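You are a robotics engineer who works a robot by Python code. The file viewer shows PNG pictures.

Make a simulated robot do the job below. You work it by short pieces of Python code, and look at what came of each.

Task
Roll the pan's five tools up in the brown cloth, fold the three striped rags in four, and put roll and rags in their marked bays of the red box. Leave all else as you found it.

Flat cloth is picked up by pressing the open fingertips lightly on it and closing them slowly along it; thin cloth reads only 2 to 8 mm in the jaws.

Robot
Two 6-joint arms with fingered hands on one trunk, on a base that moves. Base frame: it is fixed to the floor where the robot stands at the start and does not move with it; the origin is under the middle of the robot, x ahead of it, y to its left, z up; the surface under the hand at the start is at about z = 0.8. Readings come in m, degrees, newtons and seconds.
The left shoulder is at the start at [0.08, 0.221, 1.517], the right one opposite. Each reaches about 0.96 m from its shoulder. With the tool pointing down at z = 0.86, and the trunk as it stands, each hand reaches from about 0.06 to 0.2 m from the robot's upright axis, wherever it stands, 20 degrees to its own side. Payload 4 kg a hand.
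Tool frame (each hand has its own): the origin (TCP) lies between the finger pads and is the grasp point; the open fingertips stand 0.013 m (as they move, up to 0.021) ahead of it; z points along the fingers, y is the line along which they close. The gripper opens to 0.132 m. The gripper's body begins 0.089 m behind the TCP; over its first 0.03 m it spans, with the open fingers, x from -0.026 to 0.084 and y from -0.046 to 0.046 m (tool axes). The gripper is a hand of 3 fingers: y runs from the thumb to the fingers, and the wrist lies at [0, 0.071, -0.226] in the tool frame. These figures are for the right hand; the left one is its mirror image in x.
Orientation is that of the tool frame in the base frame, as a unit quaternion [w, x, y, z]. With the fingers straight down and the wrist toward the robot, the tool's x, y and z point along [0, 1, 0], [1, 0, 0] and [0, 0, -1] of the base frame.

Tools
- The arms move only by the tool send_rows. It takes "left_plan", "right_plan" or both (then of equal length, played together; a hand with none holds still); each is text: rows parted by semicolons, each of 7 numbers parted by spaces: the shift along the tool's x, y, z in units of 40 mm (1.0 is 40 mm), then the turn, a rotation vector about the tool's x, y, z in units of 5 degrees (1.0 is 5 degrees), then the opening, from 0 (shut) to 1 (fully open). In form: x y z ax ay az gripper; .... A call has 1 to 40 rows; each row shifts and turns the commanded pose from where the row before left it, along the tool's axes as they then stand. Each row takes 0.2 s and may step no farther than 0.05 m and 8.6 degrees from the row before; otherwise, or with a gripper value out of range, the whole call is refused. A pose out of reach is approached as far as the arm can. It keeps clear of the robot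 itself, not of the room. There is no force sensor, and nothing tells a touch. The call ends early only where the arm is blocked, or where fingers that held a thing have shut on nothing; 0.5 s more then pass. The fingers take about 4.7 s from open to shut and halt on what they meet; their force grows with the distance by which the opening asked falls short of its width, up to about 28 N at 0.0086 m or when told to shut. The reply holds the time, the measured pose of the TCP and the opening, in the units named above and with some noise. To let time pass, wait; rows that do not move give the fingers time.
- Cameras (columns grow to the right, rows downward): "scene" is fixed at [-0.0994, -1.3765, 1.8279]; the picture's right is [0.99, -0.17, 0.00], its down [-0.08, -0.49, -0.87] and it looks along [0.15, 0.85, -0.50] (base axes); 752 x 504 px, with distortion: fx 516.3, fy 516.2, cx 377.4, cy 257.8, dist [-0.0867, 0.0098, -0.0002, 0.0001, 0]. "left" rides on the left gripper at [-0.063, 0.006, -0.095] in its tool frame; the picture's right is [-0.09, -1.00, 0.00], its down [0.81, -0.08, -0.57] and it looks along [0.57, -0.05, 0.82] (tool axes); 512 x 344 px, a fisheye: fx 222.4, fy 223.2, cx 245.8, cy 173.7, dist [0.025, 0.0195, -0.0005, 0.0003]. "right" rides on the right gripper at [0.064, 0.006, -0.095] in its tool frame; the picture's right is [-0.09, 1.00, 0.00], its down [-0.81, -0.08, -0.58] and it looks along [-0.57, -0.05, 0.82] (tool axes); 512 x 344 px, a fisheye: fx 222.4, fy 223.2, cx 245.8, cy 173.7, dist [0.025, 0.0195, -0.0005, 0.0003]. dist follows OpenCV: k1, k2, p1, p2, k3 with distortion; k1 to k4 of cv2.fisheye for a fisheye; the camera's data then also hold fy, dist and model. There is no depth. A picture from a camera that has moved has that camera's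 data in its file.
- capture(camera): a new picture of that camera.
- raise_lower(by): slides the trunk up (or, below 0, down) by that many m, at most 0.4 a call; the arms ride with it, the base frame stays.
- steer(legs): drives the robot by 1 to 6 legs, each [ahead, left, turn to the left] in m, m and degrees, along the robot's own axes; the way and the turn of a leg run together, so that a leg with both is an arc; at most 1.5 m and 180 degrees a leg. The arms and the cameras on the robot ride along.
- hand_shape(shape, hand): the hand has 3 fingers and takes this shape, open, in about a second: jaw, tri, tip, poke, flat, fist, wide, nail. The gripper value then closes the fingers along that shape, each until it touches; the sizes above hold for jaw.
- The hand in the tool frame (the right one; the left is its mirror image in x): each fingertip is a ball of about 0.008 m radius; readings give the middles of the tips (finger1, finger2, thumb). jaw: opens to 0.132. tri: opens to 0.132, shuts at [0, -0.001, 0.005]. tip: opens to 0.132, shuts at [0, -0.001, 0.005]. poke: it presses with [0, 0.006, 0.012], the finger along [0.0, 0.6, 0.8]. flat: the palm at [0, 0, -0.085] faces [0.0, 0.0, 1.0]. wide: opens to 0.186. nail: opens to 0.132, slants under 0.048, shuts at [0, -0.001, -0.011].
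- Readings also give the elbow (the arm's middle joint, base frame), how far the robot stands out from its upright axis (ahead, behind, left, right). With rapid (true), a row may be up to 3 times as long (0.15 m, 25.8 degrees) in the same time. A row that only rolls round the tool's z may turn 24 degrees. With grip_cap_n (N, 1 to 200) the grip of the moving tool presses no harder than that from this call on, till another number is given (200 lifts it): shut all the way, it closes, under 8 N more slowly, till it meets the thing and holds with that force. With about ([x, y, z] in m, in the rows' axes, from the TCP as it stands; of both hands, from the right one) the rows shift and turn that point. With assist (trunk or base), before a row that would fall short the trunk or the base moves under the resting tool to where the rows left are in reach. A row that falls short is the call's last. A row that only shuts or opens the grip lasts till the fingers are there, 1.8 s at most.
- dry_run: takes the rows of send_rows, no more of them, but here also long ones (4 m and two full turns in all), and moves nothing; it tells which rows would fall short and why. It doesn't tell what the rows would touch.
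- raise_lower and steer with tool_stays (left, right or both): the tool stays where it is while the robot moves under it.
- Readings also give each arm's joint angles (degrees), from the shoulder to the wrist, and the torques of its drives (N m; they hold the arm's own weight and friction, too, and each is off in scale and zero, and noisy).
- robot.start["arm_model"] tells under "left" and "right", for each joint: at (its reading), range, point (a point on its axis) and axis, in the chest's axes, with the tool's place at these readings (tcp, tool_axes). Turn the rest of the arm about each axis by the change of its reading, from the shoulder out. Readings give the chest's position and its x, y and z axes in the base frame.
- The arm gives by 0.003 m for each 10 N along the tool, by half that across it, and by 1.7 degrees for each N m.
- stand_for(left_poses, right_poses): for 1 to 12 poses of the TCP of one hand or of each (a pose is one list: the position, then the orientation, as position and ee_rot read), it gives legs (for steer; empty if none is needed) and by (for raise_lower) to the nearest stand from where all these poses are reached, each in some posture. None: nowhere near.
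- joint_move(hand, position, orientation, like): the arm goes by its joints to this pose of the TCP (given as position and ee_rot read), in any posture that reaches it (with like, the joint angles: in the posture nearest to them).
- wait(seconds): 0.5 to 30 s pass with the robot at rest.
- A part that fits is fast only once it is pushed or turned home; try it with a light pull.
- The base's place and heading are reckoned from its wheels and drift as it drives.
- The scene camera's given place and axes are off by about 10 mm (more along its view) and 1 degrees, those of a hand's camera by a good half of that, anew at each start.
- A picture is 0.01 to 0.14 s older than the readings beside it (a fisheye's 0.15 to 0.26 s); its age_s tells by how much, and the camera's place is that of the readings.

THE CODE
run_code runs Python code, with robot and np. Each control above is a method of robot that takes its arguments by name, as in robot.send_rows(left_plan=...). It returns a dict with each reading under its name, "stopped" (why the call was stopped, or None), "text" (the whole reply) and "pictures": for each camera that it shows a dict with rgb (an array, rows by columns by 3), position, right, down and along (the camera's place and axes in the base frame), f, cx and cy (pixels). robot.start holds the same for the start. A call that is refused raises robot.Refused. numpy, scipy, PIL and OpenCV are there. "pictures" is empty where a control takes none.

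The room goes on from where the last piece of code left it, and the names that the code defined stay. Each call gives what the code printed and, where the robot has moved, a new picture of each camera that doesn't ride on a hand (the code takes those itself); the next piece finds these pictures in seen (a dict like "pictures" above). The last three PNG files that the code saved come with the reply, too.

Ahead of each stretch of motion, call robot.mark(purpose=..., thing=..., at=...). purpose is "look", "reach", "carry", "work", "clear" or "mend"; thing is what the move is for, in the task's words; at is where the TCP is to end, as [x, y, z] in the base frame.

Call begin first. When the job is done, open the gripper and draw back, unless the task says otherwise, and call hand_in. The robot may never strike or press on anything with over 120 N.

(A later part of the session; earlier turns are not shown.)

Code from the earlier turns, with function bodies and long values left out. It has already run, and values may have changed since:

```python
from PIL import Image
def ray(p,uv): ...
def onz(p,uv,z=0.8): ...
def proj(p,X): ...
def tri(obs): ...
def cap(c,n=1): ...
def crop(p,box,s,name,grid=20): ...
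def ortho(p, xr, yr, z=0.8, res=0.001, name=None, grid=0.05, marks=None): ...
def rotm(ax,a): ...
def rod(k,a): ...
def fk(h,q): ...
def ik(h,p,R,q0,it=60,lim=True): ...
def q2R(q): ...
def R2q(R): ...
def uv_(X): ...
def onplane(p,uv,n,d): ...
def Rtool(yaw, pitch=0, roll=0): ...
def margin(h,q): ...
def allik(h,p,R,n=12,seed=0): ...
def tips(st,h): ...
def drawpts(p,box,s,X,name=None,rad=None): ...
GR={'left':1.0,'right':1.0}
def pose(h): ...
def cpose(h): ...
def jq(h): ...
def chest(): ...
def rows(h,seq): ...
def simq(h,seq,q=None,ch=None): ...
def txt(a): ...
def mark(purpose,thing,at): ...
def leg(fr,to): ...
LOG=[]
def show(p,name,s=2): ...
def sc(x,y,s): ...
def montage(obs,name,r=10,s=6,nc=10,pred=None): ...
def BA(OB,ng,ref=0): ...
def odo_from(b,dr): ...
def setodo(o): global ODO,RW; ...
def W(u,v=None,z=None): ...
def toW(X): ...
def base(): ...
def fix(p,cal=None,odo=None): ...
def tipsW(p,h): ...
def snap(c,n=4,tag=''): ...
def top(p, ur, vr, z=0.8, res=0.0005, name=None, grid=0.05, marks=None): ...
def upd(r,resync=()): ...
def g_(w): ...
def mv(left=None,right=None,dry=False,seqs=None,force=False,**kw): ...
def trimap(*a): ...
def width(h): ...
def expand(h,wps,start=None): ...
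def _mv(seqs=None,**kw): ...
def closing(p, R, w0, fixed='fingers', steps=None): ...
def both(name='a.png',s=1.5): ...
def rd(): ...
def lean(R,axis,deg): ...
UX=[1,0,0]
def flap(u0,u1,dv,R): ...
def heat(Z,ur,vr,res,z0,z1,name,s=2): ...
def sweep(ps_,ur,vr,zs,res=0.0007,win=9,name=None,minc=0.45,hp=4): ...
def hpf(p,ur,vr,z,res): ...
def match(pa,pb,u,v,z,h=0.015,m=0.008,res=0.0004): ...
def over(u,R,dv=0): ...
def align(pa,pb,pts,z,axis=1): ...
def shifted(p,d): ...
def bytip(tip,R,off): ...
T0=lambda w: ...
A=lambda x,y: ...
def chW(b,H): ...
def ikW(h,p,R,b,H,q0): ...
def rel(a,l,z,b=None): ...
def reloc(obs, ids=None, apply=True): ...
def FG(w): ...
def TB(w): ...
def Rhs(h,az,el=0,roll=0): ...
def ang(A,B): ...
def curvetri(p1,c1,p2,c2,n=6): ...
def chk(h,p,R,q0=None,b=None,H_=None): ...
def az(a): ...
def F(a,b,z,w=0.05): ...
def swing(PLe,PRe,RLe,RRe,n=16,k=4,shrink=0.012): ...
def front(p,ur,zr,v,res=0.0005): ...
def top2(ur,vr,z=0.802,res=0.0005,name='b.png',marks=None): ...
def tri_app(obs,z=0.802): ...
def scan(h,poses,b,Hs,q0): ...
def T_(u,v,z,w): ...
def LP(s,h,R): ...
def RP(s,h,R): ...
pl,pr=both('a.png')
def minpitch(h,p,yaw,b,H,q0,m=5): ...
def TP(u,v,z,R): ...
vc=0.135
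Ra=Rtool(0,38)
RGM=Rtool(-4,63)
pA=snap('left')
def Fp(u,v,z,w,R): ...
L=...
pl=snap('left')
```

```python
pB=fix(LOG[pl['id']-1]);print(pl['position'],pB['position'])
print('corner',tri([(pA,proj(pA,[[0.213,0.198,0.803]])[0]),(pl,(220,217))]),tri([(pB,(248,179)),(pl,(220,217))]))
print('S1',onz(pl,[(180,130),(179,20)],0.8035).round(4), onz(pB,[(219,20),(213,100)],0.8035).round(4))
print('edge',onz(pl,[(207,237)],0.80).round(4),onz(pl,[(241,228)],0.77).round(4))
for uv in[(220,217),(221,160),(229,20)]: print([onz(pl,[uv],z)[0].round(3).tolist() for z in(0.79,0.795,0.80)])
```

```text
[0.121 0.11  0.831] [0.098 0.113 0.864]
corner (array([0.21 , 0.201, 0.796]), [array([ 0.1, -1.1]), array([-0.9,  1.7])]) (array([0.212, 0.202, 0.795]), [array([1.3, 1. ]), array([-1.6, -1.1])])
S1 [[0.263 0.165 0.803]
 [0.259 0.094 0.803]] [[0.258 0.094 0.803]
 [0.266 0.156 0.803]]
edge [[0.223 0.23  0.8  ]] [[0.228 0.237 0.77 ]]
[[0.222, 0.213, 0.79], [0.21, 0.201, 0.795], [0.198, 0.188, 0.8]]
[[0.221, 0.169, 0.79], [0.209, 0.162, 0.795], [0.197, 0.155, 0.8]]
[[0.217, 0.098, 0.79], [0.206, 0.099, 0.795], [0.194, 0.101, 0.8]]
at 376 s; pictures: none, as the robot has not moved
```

```python
mark('mend','blue rag',Fp(0.234,0.174,0.806,0.07,RGM))
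L=[(3,Fp(0.255,0.175,0.817,0.07,RGM),RGM,None),(2,Fp(0.255,0.175,0.806,0.07,RGM),RGM,None)]
mv(left=L);rd()
mv(left=[(5,Fp(0.234,0.175,0.806,0.07,RGM),RGM,None)]);rd()
pl=snap('left');crop(pl,(100,0,400,260),4,'a.png')
print('S1',onz(pl,[(180,130),(179,20)],0.8035).round(4))
```

```text
left t 377.1 at [0.232 0.178 0.771] err mm [0.5 0.8 1.3] deg 0.3 w 0.071 q [-15.  19.  27.  33. -38. -84.]
left tipsW [[0.2554, 0.1639, 0.8085], [0.2563, 0.1874, 0.8088], [0.2153, 0.1788, 0.7299]] tool [[-0.012, 0.0443, 0.0052], [0.0115, 0.0443, 0.0045], [0.0002, -0.0443, 0.0041]] tq [-0.17, 11.98, -0.67, 3.69, 0.12, 0.03, -0.1]
right tipsW [[0.4939, 0.0347, 0.9286], [0.5177, 0.0298, 0.9289], [0.4954, -0.0289, 0.8821]] tool [[0.0121, 0.038, 0.0055], [-0.0122, 0.0376, 0.0048], [-0.0003, -0.0398, 0.0036]] tq [3.14, 5.77, 0.21, 6.29, -0.27, -0.18, 0.0]
left t 378.7 at [0.211 0.178 0.771] err mm [0.7 0.9 1.4] deg 0.3 w 0.0706 q [-12.  16.  33.  32. -42. -85.]
left tipsW [[0.2346, 0.164, 0.8086], [0.2355, 0.1875, 0.8089], [0.1945, 0.1789, 0.73]] tool [[-0.012, 0.0443, 0.0052], [0.0115, 0.0443, 0.0045], [0.0002, -0.0443, 0.0041]] tq [0.67, 9.21, -0.53, 3.72, -0.28, -0.16, -0.03]
right tipsW [[0.4941, 0.0347, 0.9286], [0.5179, 0.0298, 0.9289], [0.4956, -0.0289, 0.8821]] tool [[0.0121, 0.038, 0.0055], [-0.0122, 0.0376, 0.0048], [-0.0003, -0.0398, 0.0036]] tq [2.39, 6.26, 0.72, 6.3, -0.28, -0.24, -0.06]
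S1 [[0.196 0.138 0.803]
 [0.194 0.101 0.803]]
at 379 s; pictures: scene, a.png
```

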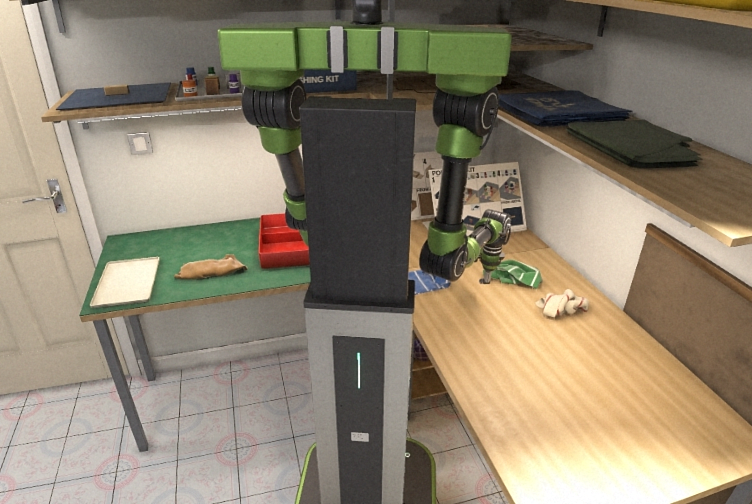

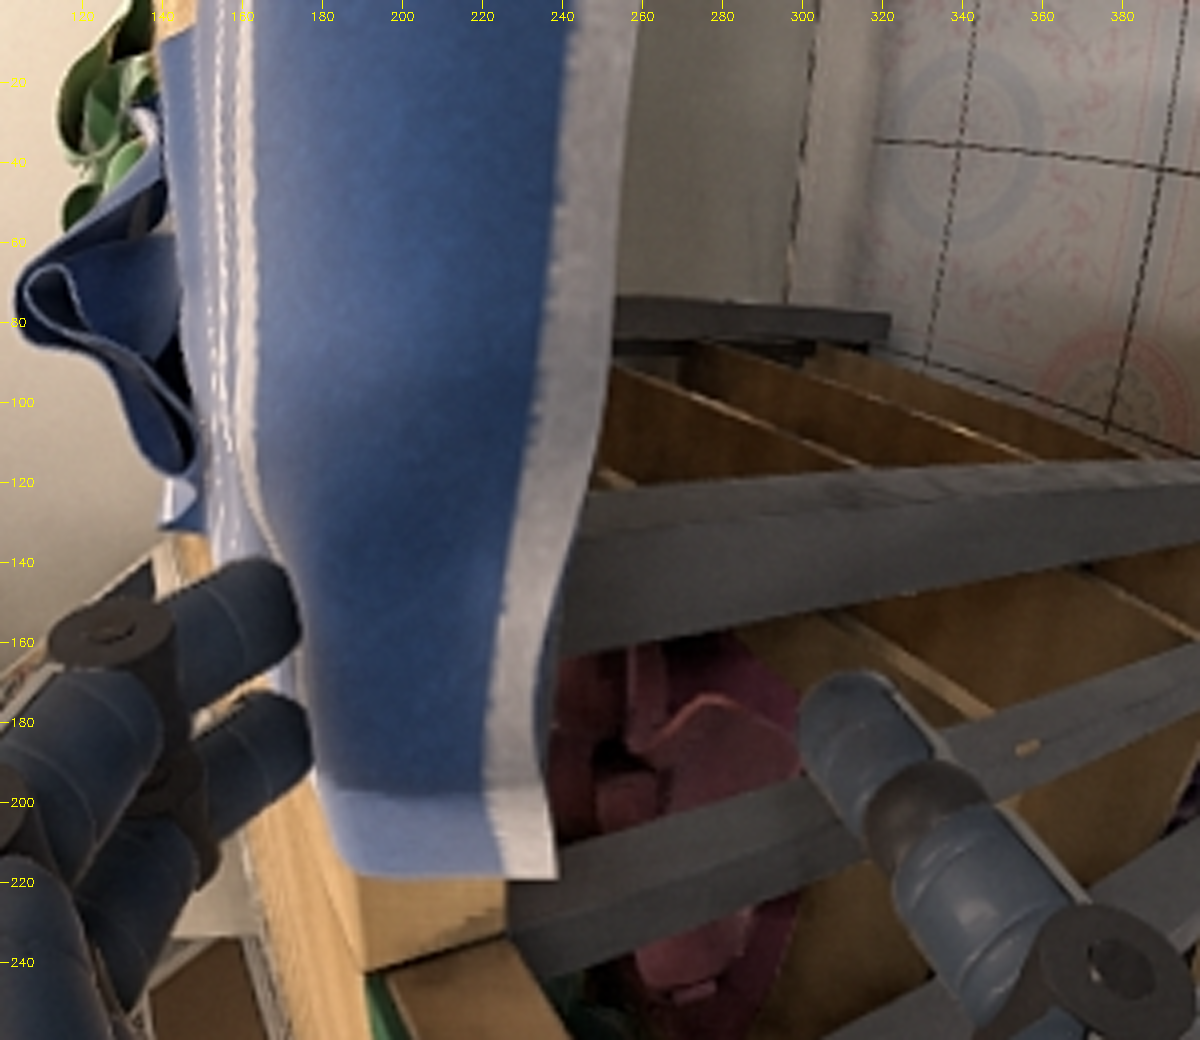

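```python
for uv in[(238,219),(237,170),(252,80),(258,10)]: print(uv,[onplane(pl,[uv],UX,u)[0].round(3).tolist() for u in(0.2,0.205,0.21,0.215,0.22)])
RN=Rtool(90,60)
scan('right',[(bytip((0.215,0.04,0.765),RN,TB(0.045)),RN),((0.215,0.08,0.815),RN),((0.19,0.08,1.06),RN),((0.41,0.08,0.93),RN)],base(),(1.543,),[10,-10,80,0,-60,-20])
```

```text
(238, 219) [[0.2, 0.195, 0.776], [0.205, 0.2, 0.773], [0.21, 0.206, 0.77], [0.215, 0.211, 0.768], [0.22, 0.217, 0.765]]
(237, 170) [[0.2, 0.163, 0.778], [0.205, 0.166, 0.775], [0.21, 0.17, 0.773], [0.215, 0.173, 0.77], [0.22, 0.177, 0.768]]
(252, 80) [[0.2, 0.122, 0.773], [0.205, 0.123, 0.771], [0.21, 0.124, 0.768], [0.215, 0.125, 0.765], [0.22, 0.125, 0.762]]
(258, 10) [[0.2, 0.094, 0.773], [0.205, 0.094, 0.77], [0.21, 0.093, 0.767], [0.215, 0.092, 0.765], [0.22, 0.091, 0.762]]
1.543  | ok j2  44 | ok j2  46 | ok j3  16 | ok j3  42
at 379 s; pictures: none, as the robot has not moved
```

```python
def Tp(u,v,z,w,R): return bytip((u,v,z),R,TB(w))
RN=Rtool(72,52)
L=[(2,Fp(0.235,0.177,0.818,0.07,RGM),RGM,None),(4,Tp(0.2165,0.182,0.755,0.056,RGM),RGM,g_(0.056)),(7,Tp(0.2165,0.182,0.793,0.022,RGM),RGM,g_(0.022))]
R=[(7,(0.30,-0.005,0.90),Rtool(75,46),g_(0.05)),(4,(0.205,0.02,0.86),RN,None),(4,Tp(0.202,0.035,0.765,0.05,RN),RN,None)]
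mv(left=L,right=R,dry=True)
mark('reach','blue rag',L[-1][1])
mv(left=L,right=R)
pl,pr=both('a.png');rd()
```

```text
DRY: ["right hand would fall short: row 4 (row 4: the arm would meet the robot's body; short by 0.03 m and 1.0 degrees; another posture of the arm reaches the last pose; with assist the robot looks for a place from which the rows are in reach)"]
left n 15 step 0.007 rot 0.0 ikerr 0.0001@3 margin [ 93.  76.  33. 133.  63.  88.] dq 3 qend [-13.  10.  50.  26. -52. -76.]
right n 15 step 0.033 rot 1.7 ikerr 0.0000@5 margin [ 56.  34.  35. 154.  25. 119.] dq 13 qend [-46. -16.  80. -10. -56.  49.]
DRY: ["right hand would fall short: row 4 (row 4: the arm would meet the robot's body; short by 0.03 m and 1.0 degrees; another posture of the arm reaches the last pose; with assist the robot looks for a place from which the rows are in reach)"]
Traceback (most recent call last):
  File "code164", line 7, in <module>
    mv(left=L,right=R)
    ~~^^^^^^^^^^^^^^^^
  File "code17", line 11, in mv
    if not dry and not force: raise RuntimeError('dry run')
                              ^^^^^^^^^^^^^^^^^^^^^^^^^^^^^
RuntimeError: dry run
at 379 s; pictures: scene
```

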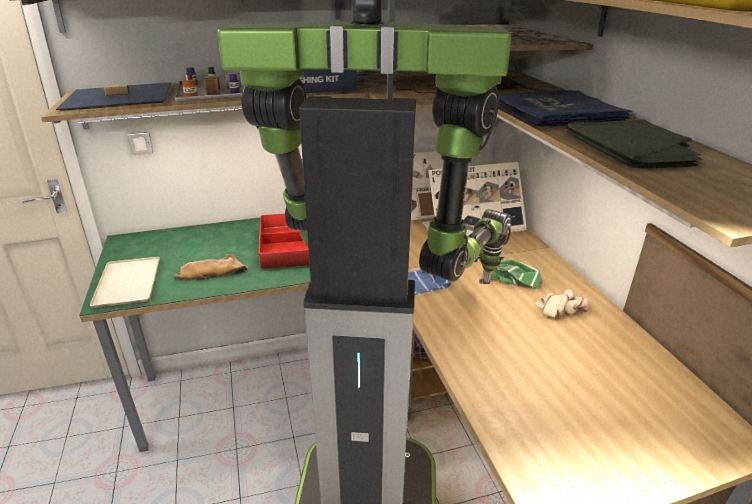

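```python
for RN in (Rtool(72,52),Rtool(85,50)):
  for mid in [(0.36,0.06,0.89),(0.38,0.09,0.88)]:
    R=[(6,mid,Rtool(80,42),g_(0.05)),(5,(0.215,0.045,0.865),RN,None),(4,Tp(0.202,0.035,0.765,0.05,RN),RN,None),(3,Tp(0.215,0.08,0.765,0.05,RN),RN,None)]
    print(mid);mv(left=L,right=R,dry=True)
```

```text
(0.36, 0.06, 0.89)
left n 18 step 0.007 rot 0.0 ikerr 0.0001@3 margin [ 93.  76.  33. 133.  63.  88.] dq 3 qend [-13.  10.  50.  26. -52. -76.]
right n 18 step 0.037 rot 2.6 ikerr 0.0001@7 margin [ 61.  42.  43. 154.  25. 123.] dq 13 qend [-39. -11.  76.  -9. -56.  42.]
(0.38, 0.09, 0.88)
left n 18 step 0.007 rot 0.0 ikerr 0.0001@3 margin [ 93.  76.  33. 133.  63.  88.] dq 3 qend [-13.  10.  50.  26. -52. -76.]
right n 18 step 0.044 rot 2.6 ikerr 0.0001@8 margin [ 61.  43.  44. 154.  25. 123.] dq 14 qend [-39. -11.  76.  -9. -56.  42.]
(0.36, 0.06, 0.89)
left n 18 step 0.007 rot 0.0 ikerr 0.0001@3 margin [ 93.  76.  33. 133.  63.  88.] dq 3 qend [-13.  10.  50.  26. -52. -76.]
right n 18 step 0.037 rot 1.9 ikerr 0.0000@7 margin [ 68.  42.  43. 159.  25. 136.] dq 9 qend [-33. -12.  78.  -4. -56.  20.]
(0.38, 0.09, 0.88)
left n 18 step 0.007 rot 0.0 ikerr 0.0001@3 margin [ 93.  76.  33. 133.  63.  88.] dq 3 qend [-13.  10.  50.  26. -52. -76.]
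right n 18 step 0.044 rot 1.9 ikerr 0.0001@8 margin [ 68.  42.  44. 159.  25. 136.] dq 10 qend [-33. -12.  78.  -4. -56.  20.]
at 379 s; pictures: scene
```

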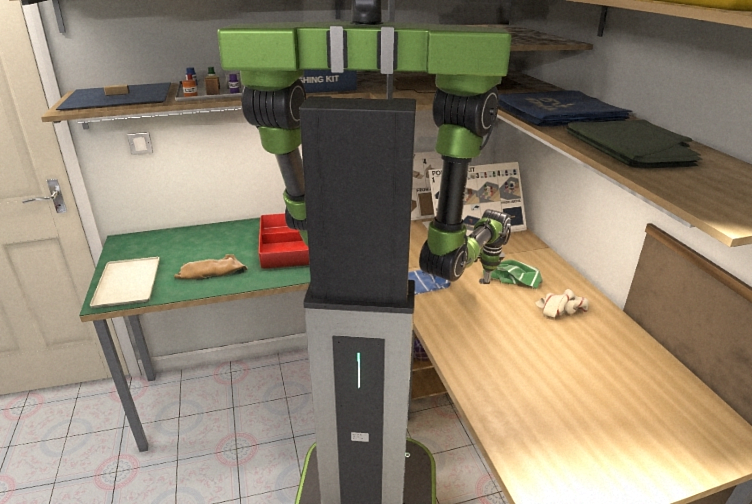

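```python
RN=Rtool(78,52)
R=[(6,(0.36,0.06,0.89),Rtool(80,42),g_(0.05)),(5,(0.212,0.04,0.865),RN,None),(4,Tp(0.203,0.03,0.765,0.05,RN),RN,None)]
mv(left=L,right=R)
pl,pr=both('a.png');rd();crop(pr,(120,60,380,300),4,'b.png');
```

```text
STOPPED stopped in row 15 (left hand): the held thing left the tool; the commanded pose is now the measured one
left t 382.8 at [0.222 0.182 0.814] err mm [0. 0. 0.] deg 0.0 w 0.0195 q [-13.   9.  52.  26. -52. -75.]
right t 382.8 at [0.207 0.047 0.795] err mm [0. 0. 0.] deg 0.0 w 0.0503 q [-44. -19.  82.  -9. -54.  41.]
Traceback (most recent call last):
  File "code166", line 3, in <module>
    mv(left=L,right=R)
    ~~^^^^^^^^^^^^^^^^
  File "code17", line 17, in mv
    return _mv(seqs=S,**kw)
  File "code30", line 7, in _mv
    raise RuntimeError('stopped')
RuntimeError: stopped
at 383 s; pictures: scene
```

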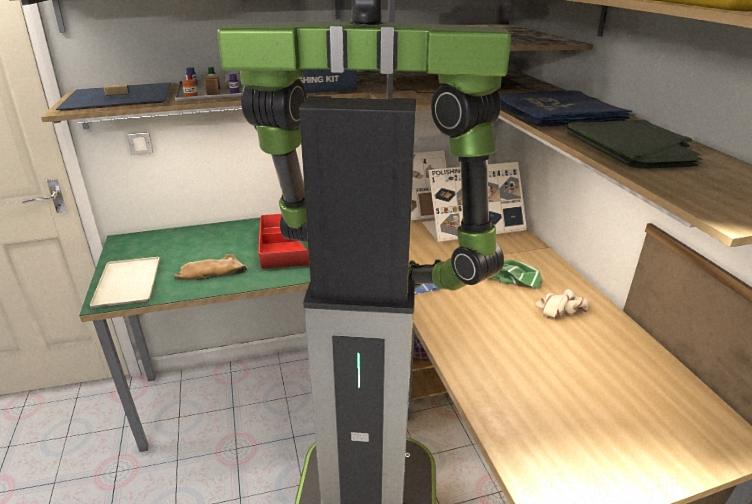

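```python
pl,pr=both('a.png');rd();crop(pr,(120,60,380,300),4,'b.png');crop(pl,(140,40,380,280),4,'c.png');print(GR)
```

```text
left tipsW [[0.2344, 0.1692, 0.8275], [0.2366, 0.1929, 0.8271], [0.2175, 0.1826, 0.7946]] tool [[-0.0122, 0.0185, 0.0054], [0.0116, 0.0184, 0.0062], [0.0, -0.0189, 0.0045]] tq [0.3, 10.79, -0.62, 5.84, 0.41, 0.13, -0.04]
right tipsW [[0.2003, 0.0737, 0.8175], [0.2238, 0.068, 0.8177], [0.2026, 0.0295, 0.7656]] tool [[0.012, 0.0333, 0.006], [-0.0121, 0.0331, 0.0053], [0.0003, -0.0339, 0.0041]] tq [3.38, 3.12, 0.51, 5.92, -0.46, -0.11, -0.04]
{'left': 0.1477272727272727, 'right': 0.38106060606060604}
at 383 s; pictures: a.png, b.png, c.png
```

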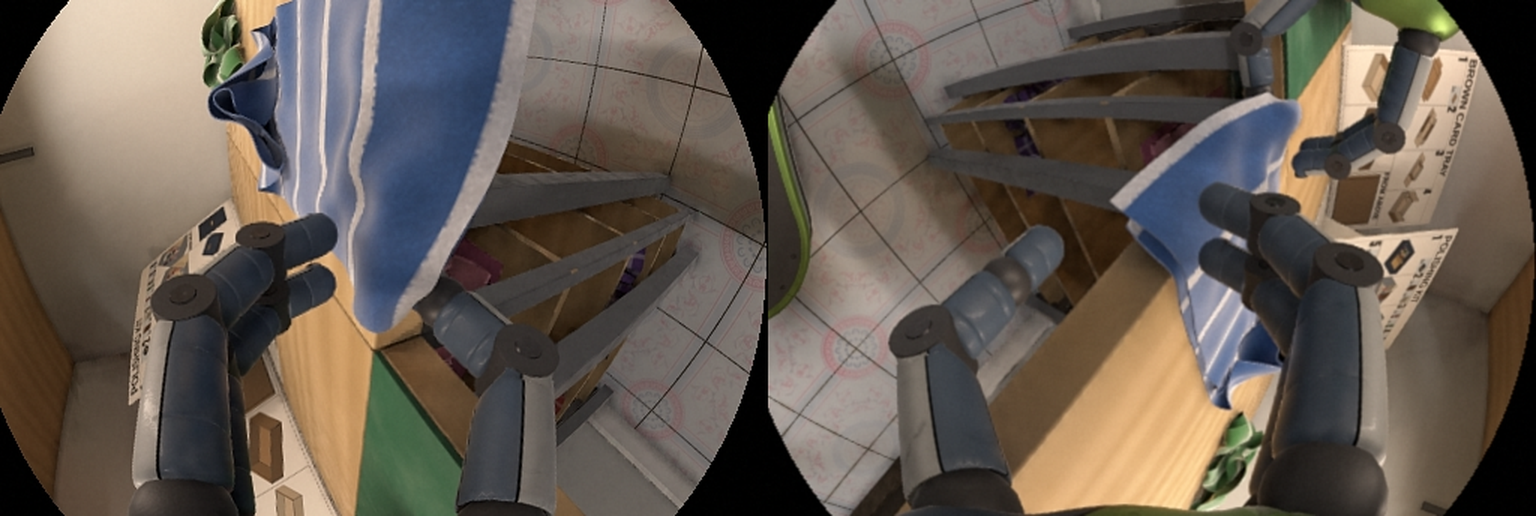

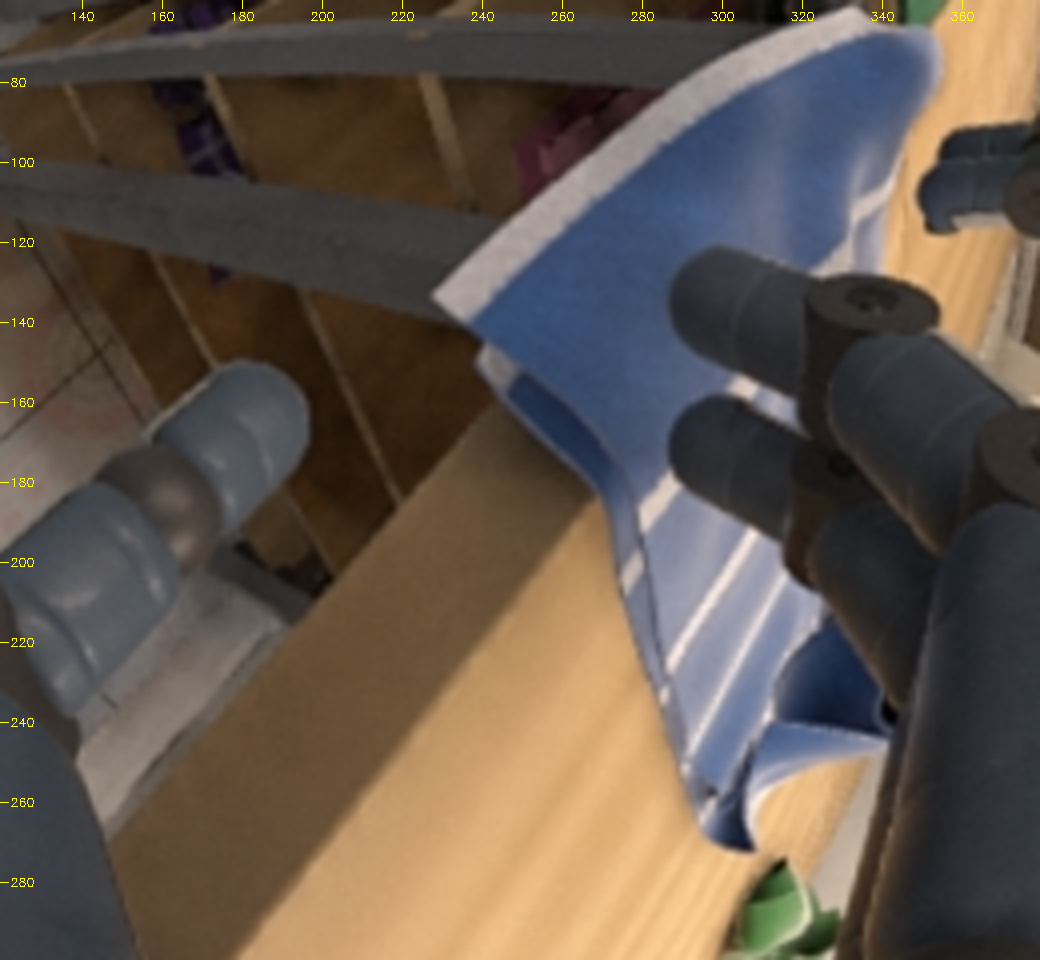

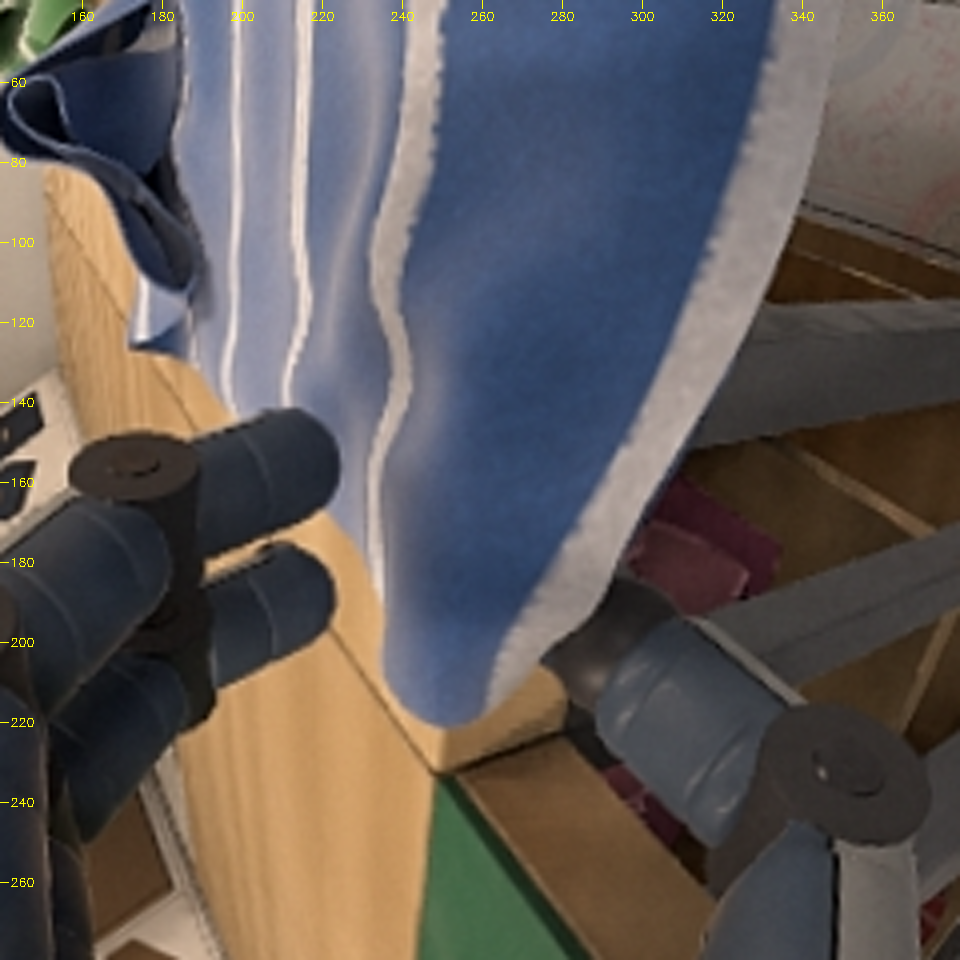

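```python
print(pr['position'])
for uv in[(227,133),(238,150),(268,182),(281,190),(276,206)]: print(uv,[onplane(pr,[uv],UX,u)[0].round(3).tolist() for u in(0.2,0.205,0.21,0.215,0.228,0.24,0.255)])
```

```text
[ 0.131 -0.013  0.864]
(227, 133) [[0.2, 0.059, 0.776], [0.205, 0.065, 0.77], [0.21, 0.07, 0.764], [0.215, 0.075, 0.758], [0.228, 0.089, 0.741], [0.24, 0.101, 0.726], [0.255, 0.117, 0.707]]
(238, 150) [[0.2, 0.049, 0.793], [0.205, 0.053, 0.788], [0.21, 0.058, 0.783], [0.215, 0.062, 0.778], [0.228, 0.074, 0.765], [0.24, 0.085, 0.752], [0.255, 0.098, 0.737]]
(268, 182) [[0.2, 0.036, 0.82], [0.205, 0.04, 0.817], [0.21, 0.044, 0.813], [0.215, 0.047, 0.81], [0.228, 0.056, 0.802], [0.24, 0.065, 0.794], [0.255, 0.075, 0.785]]
(281, 190) [[0.2, 0.035, 0.827], [0.205, 0.038, 0.825], [0.21, 0.042, 0.822], [0.215, 0.045, 0.819], [0.228, 0.054, 0.812], [0.24, 0.062, 0.806], [0.255, 0.073, 0.798]]
(276, 206) [[0.2, 0.027, 0.829], [0.205, 0.03, 0.827], [0.21, 0.033, 0.825], [0.215, 0.036, 0.822], [0.228, 0.043, 0.816], [0.24, 0.05, 0.81], [0.255, 0.059, 0.802]]
at 383 s; pictures: none, as the robot has not moved
```

```python
L=[(6,Tp(0.2185,0.183,0.8055,-0.005,RGM),RGM,0.0)]
R=[(2,Tp(0.214,0.05,0.763,0.05,RN),RN,g_(0.05)),(3,Tp(0.216,0.079,0.765,0.05,RN),RN,None),(6,Tp(0.2165,0.079,0.793,0.02,RN),RN,g_(0.02))]
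mark('reach','blue rag',R[-1][1])
mv(left=L,right=R,grip_cap_n=20)
pl,pr=both('a.png');rd();crop(pr,(120,60,380,300),4,'b.png');
```

```text
left t 385.8 at [0.218 0.183 0.813] err mm [-0.  -0.   0.2] deg 0.3 w 0.0 q [-13.   9.  52.  26. -52. -76.]
right t 385.8 at [0.218 0.088 0.81 ] err mm [ 0.2  0.1 -0.3] deg 0.3 w 0.0125 q [-38. -15.  83.  -7. -57.  33.]
left tipsW [[0.2251, 0.1702, 0.8145], [0.2261, 0.1943, 0.8142], [0.2191, 0.1832, 0.8045]] tool [[-0.0123, 0.0047, 0.0066], [0.0118, 0.0042, 0.0062], [0.0003, -0.0073, 0.0051]] tq [-0.18, 10.61, -0.48, 5.98, 0.38, 0.13, -0.02]
right tipsW [[0.2091, 0.0997, 0.8164], [0.2323, 0.095, 0.817], [0.2173, 0.0826, 0.7986]] tool [[0.0117, 0.0111, 0.004], [-0.0119, 0.0118, 0.0038], [0.0, -0.0122, 0.0031]] tq [3.06, 4.23, 0.87, 6.07, -0.58, -0.04, -0.01]
at 386 s; pictures: scene, a.png, b.png
```

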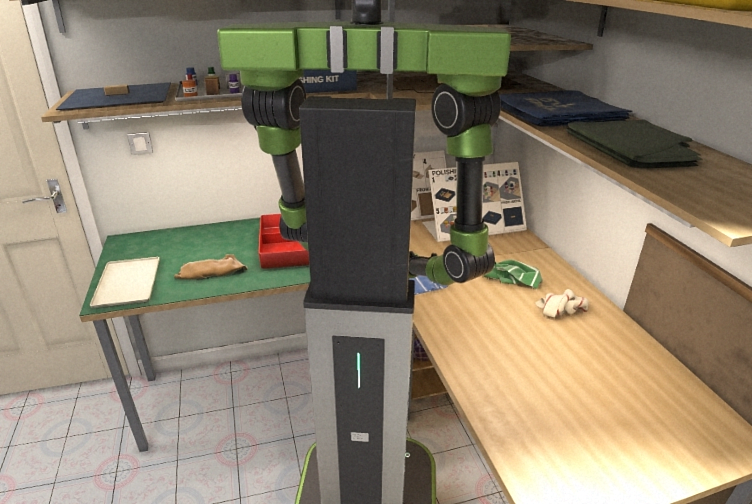

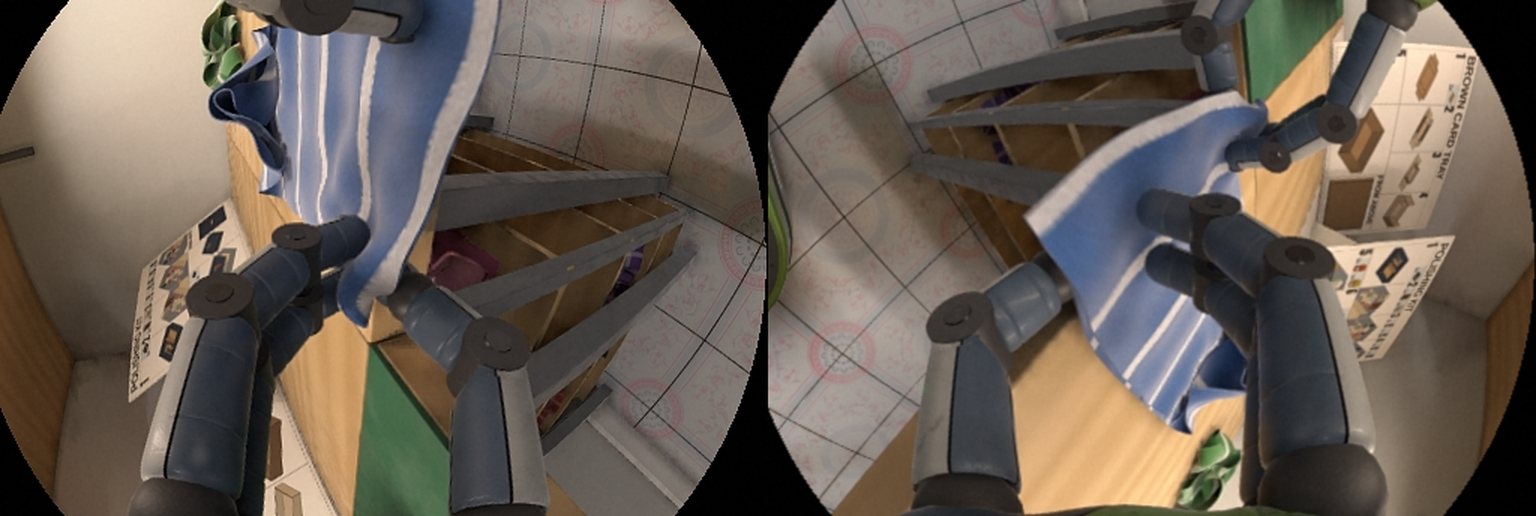

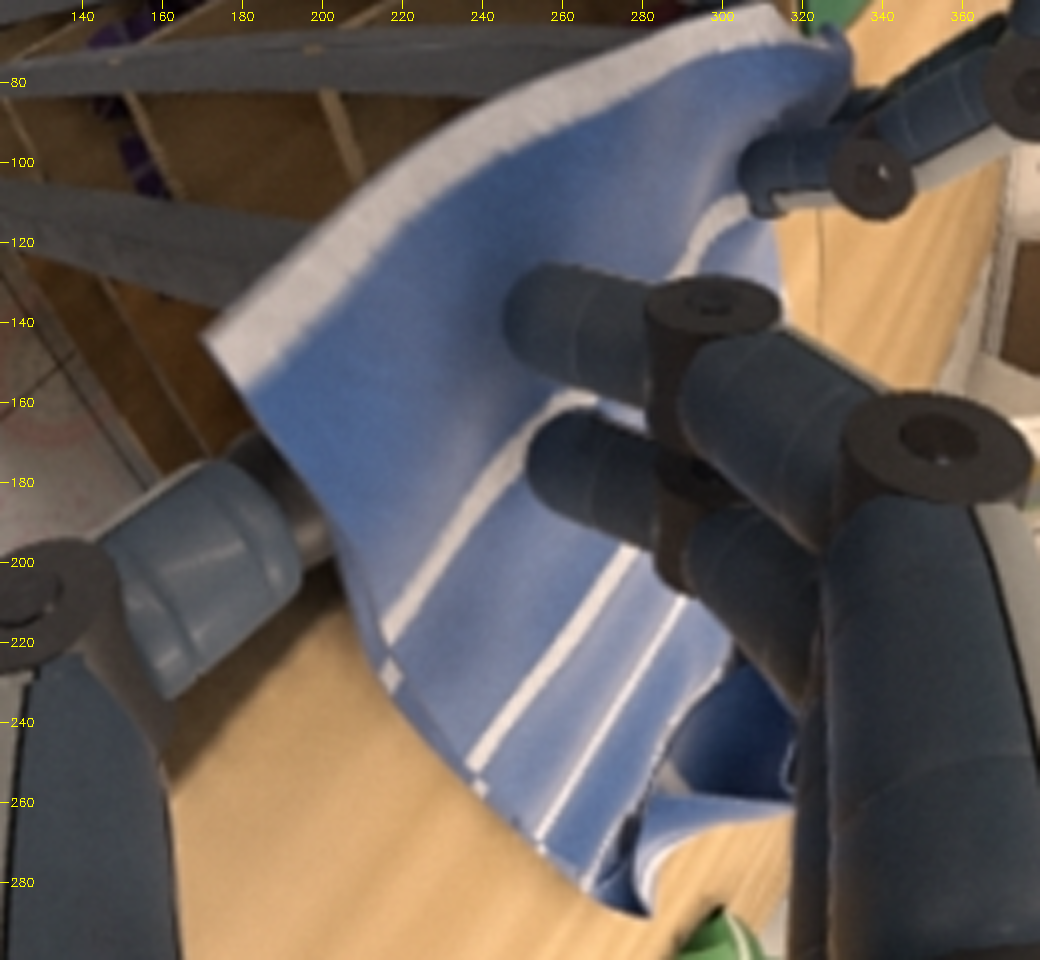

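```python
mv(right=[(4,Tp(0.218,0.081,0.806,-0.005,RN),RN,0.0)],grip_cap_n=20)
RL2=Rtool(-2,60);RR2=Rtool(82,62)
vL,vR=0.185,0.083
def pair(n,u,z,RL_=None,RR_=None,du=0,dv=0):
    a=RL2 if RL_ is None else RL_;b=RR2 if RR_ is None else RR_
    return (n,TP(u,vL+dv,z,a),a,None),(n,TP(u+du,vR+dv,z,b),b,None)
W_=[pair(5,0.24,0.90),pair(5,0.25,1.02),pair(5,0.195,1.065),pair(3,0.18,1.06)]
L=[w[0] for w in W_];R=[w[1] for w in W_]
W2=[pair(4,0.205,1.005),pair(4,0.26,0.955),pair(5,0.325,0.935),pair(5,0.39,0.93)]
mv(left=L+[w[0] for w in W2],right=R+[w[1] for w in W2],dry=True)
mark('work','blue rag',(0.18,0.134,1.06))
mv(left=L,right=R)
pl,pr=both('a.png');rd()
```

```text
right t 387.7 at [0.218 0.082 0.814] err mm [0.1 0.5 0.3] deg 0.3 w 0.0 q [-38. -16.  84.  -7. -58.  34.]
left n 36 step 0.028 rot 0.7 ikerr 0.0001@15 margin [ 77.  63.  36. 140.  16.  99.] dq 6 qend [-30.  20.  60.  15. -66. -46.]
right n 36 step 0.028 rot 2.2 ikerr 0.0001@15 margin [ 58.  37.  17. 151.  29. 135.] dq 5 qend [  9. -24. 106.   8. -62. -23.]
left t 392.0 at [0.175 0.184 1.063] err mm [-0.3 -0.9  0.2] deg 0.4 w 0.0 q [ -8.  -3. 111.  18. -99. -60.]
right t 392.0 at [0.179 0.079 1.063] err mm [-0.4  0.5  0.9] deg 0.2 w 0.0 q [-50. -25. 129. -14. -86.  37.]
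left tipsW [[0.183, 0.1716, 1.0636], [0.1833, 0.1957, 1.0632], [0.1762, 0.1844, 1.0538]] tool [[-0.0123, 0.0047, 0.0066], [0.0118, 0.0042, 0.0062], [0.0003, -0.0073, 0.0051]] tq [1.96, 9.23, -0.29, 8.41, -0.03, 0.87, 0.28]
right tipsW [[0.1677, 0.0883, 1.0634], [0.1922, 0.0847, 1.0641], [0.1793, 0.0796, 1.0536]] tool [[0.0125, 0.0037, 0.0065], [-0.0123, 0.0042, 0.0061], [-0.0002, -0.0083, 0.0049]] tq [1.79, 0.0, 0.16, 5.75, -0.46, -0.55, 0.06]
at 392 s; pictures: scene, a.png
```

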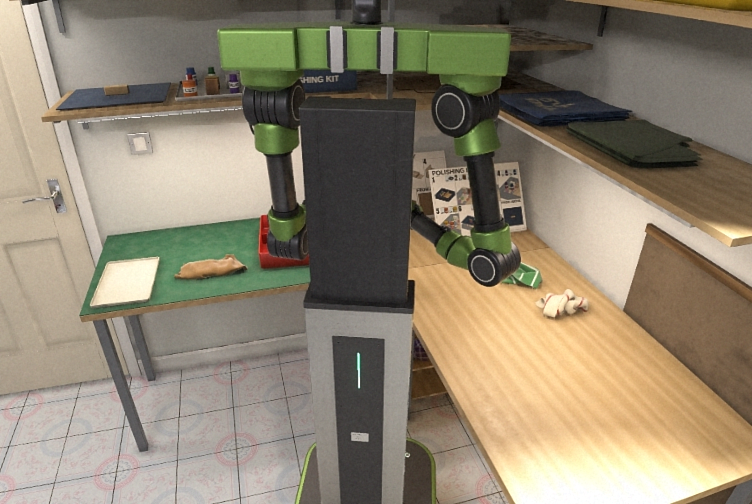

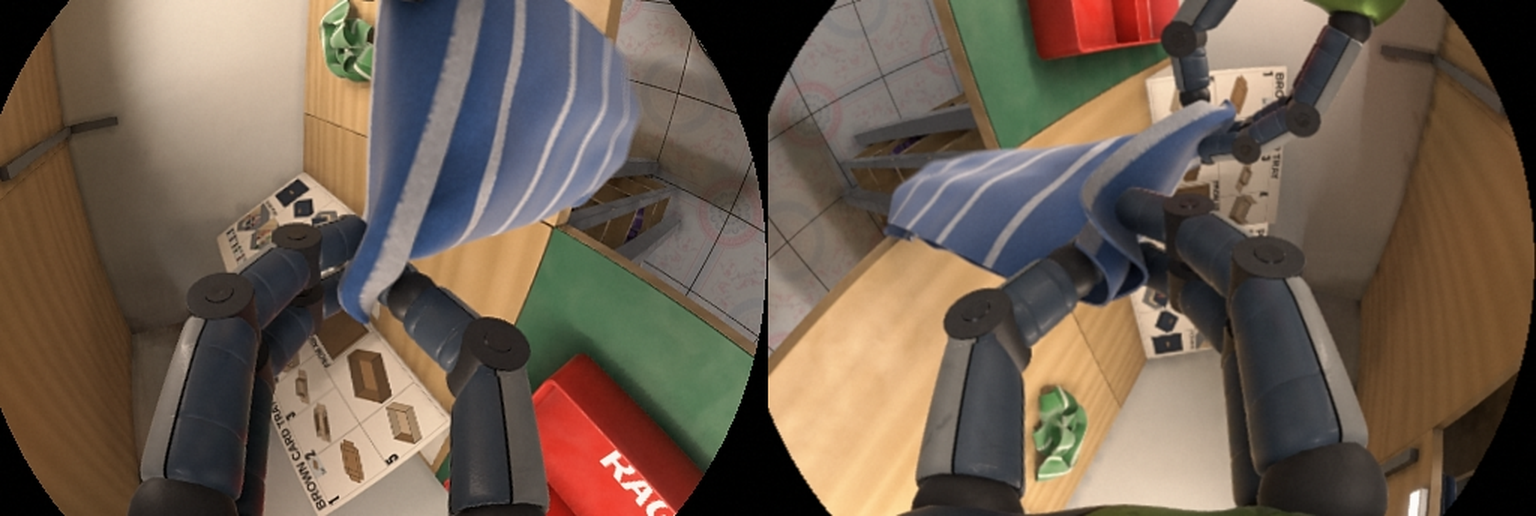

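```python
pl,pr=both('a.png')
a=crop(pl,(330,0,450,170),6,'t1.jpg');b=crop(pr,(60,60,210,230),6,'t2.jpg');Image.fromarray(np.hstack([a,b])).save('b.png')
```

```text
at 394 s; pictures: a.png, b.png
```

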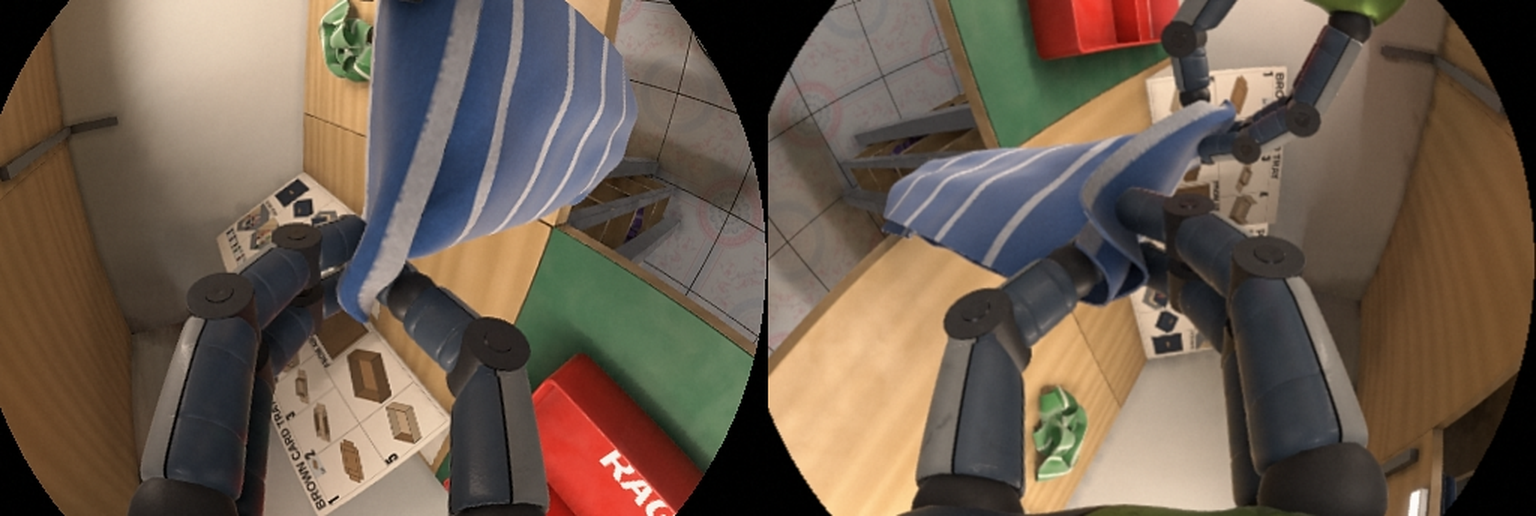

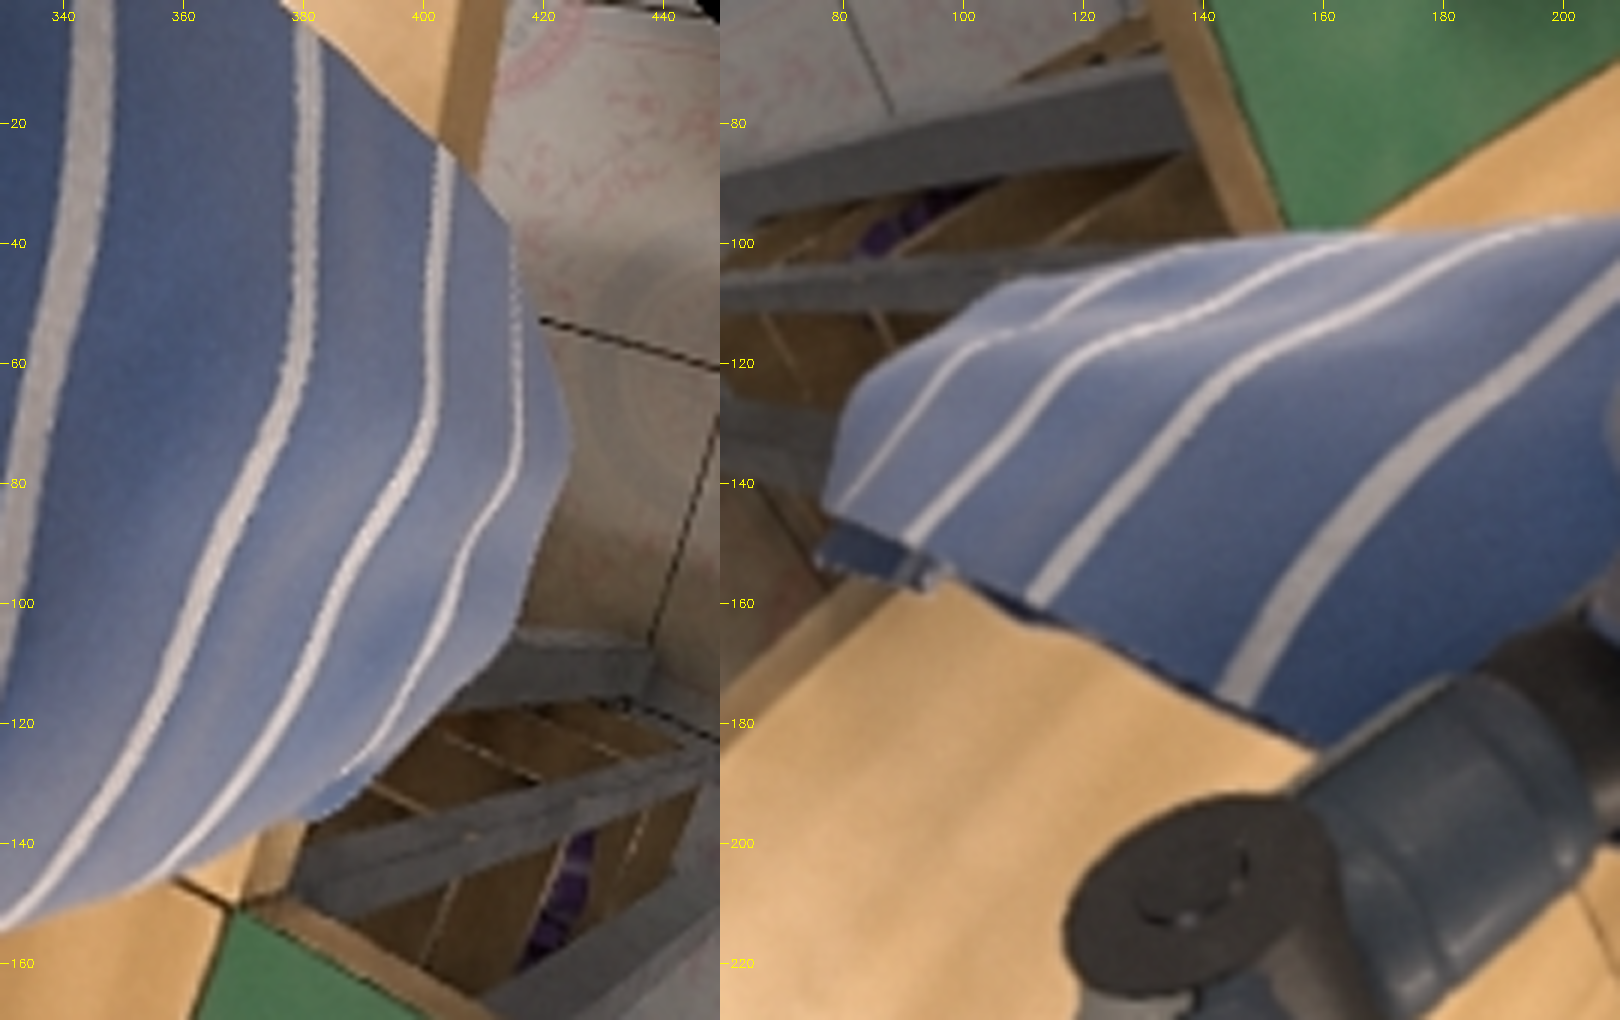

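```python
vL,vR=0.184,0.084
W2=[pair(4,0.20,0.995),pair(4,0.25,0.94),pair(5,0.315,0.922),pair(5,0.385,0.925,Rtool(-2,52),Rtool(82,58))]
mv(left=[w[0] for w in W2],right=[w[1] for w in W2])
pl,pr=both('a.png');top2((0.15,0.5),(0.0,0.3),0.803);rd()
```

```text
left t 398.3 at [0.382 0.184 0.928] err mm [ 0.7 -0.3 -0.2] deg 0.1 w 0.0 q [-32.  22.  60.   8. -73. -42.]
right t 398.3 at [0.385 0.08  0.928] err mm [0.4 0.1 0.3] deg 0.2 w 0.0 q [  6. -23. 107.   6. -66. -20.]
left tipsW [[0.3894, 0.1713, 0.9275], [0.3897, 0.1954, 0.9274], [0.3813, 0.1842, 0.919]] tool [[-0.0123, 0.0047, 0.0066], [0.0118, 0.0042, 0.0062], [0.0003, -0.0073, 0.0051]] tq [0.73, 16.34, -0.31, 8.02, -0.15, 0.46, 0.17]
right tipsW [[0.374, 0.088, 0.9276], [0.398, 0.0855, 0.9283], [0.385, 0.0797, 0.9183]] tool [[0.0118, 0.0032, 0.0056], [-0.0123, 0.0042, 0.0061], [-0.0002, -0.0083, 0.0049]] tq [3.67, 0.99, 0.45, 5.81, -0.46, -0.22, 0.02]
at 399 s; pictures: scene, a.png, b.png
```

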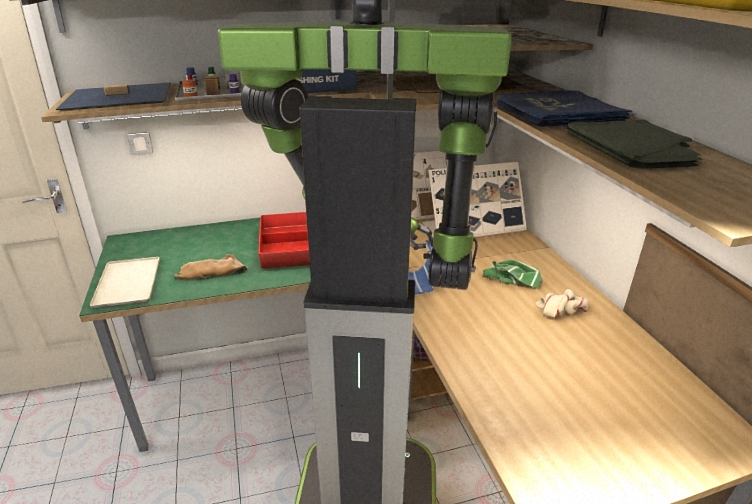

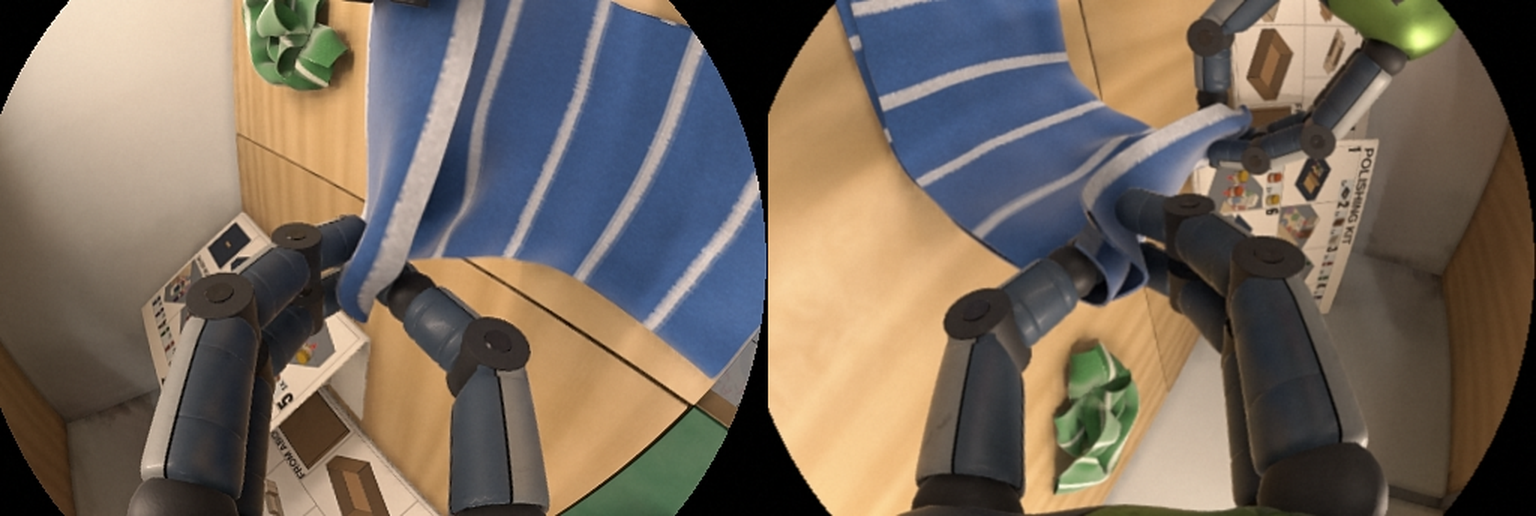

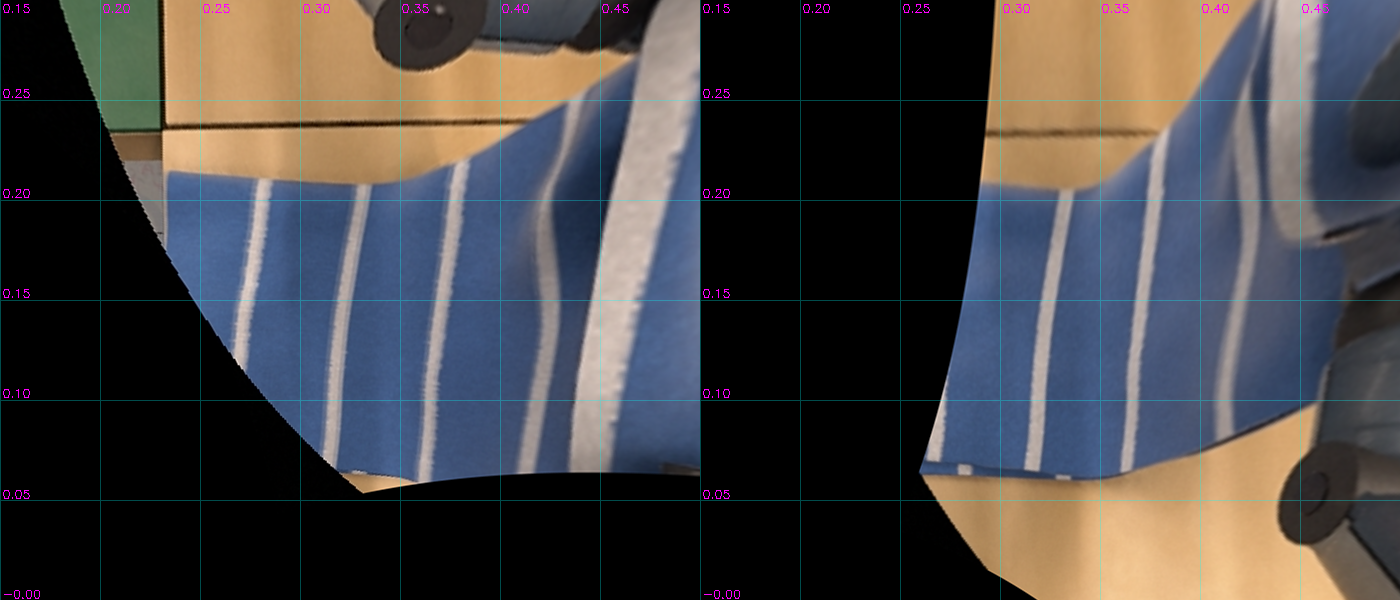

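```python
Ra,Rb=Rtool(-2,52),Rtool(82,58)
W3=[pair(3,0.411,0.925,Ra,Rb)]
mv(left=[w[0] for w in W3],right=[w[1] for w in W3])
pl,pr=both('a.png');top2((0.15,0.5),(0.0,0.3),0.803)
```

```text
left t 400.0 at [0.407 0.184 0.928] err mm [ 0.3  0.1 -0.5] deg 0.1 w 0.0 q [-34.  26.  54.   8. -70. -40.]
right t 400.0 at [0.411 0.08  0.928] err mm [0.1 0.6 0.4] deg 0.2 w 0.0 q [ 12. -21. 106.   8. -68. -26.]
at 400 s; pictures: scene, a.png, b.png
```

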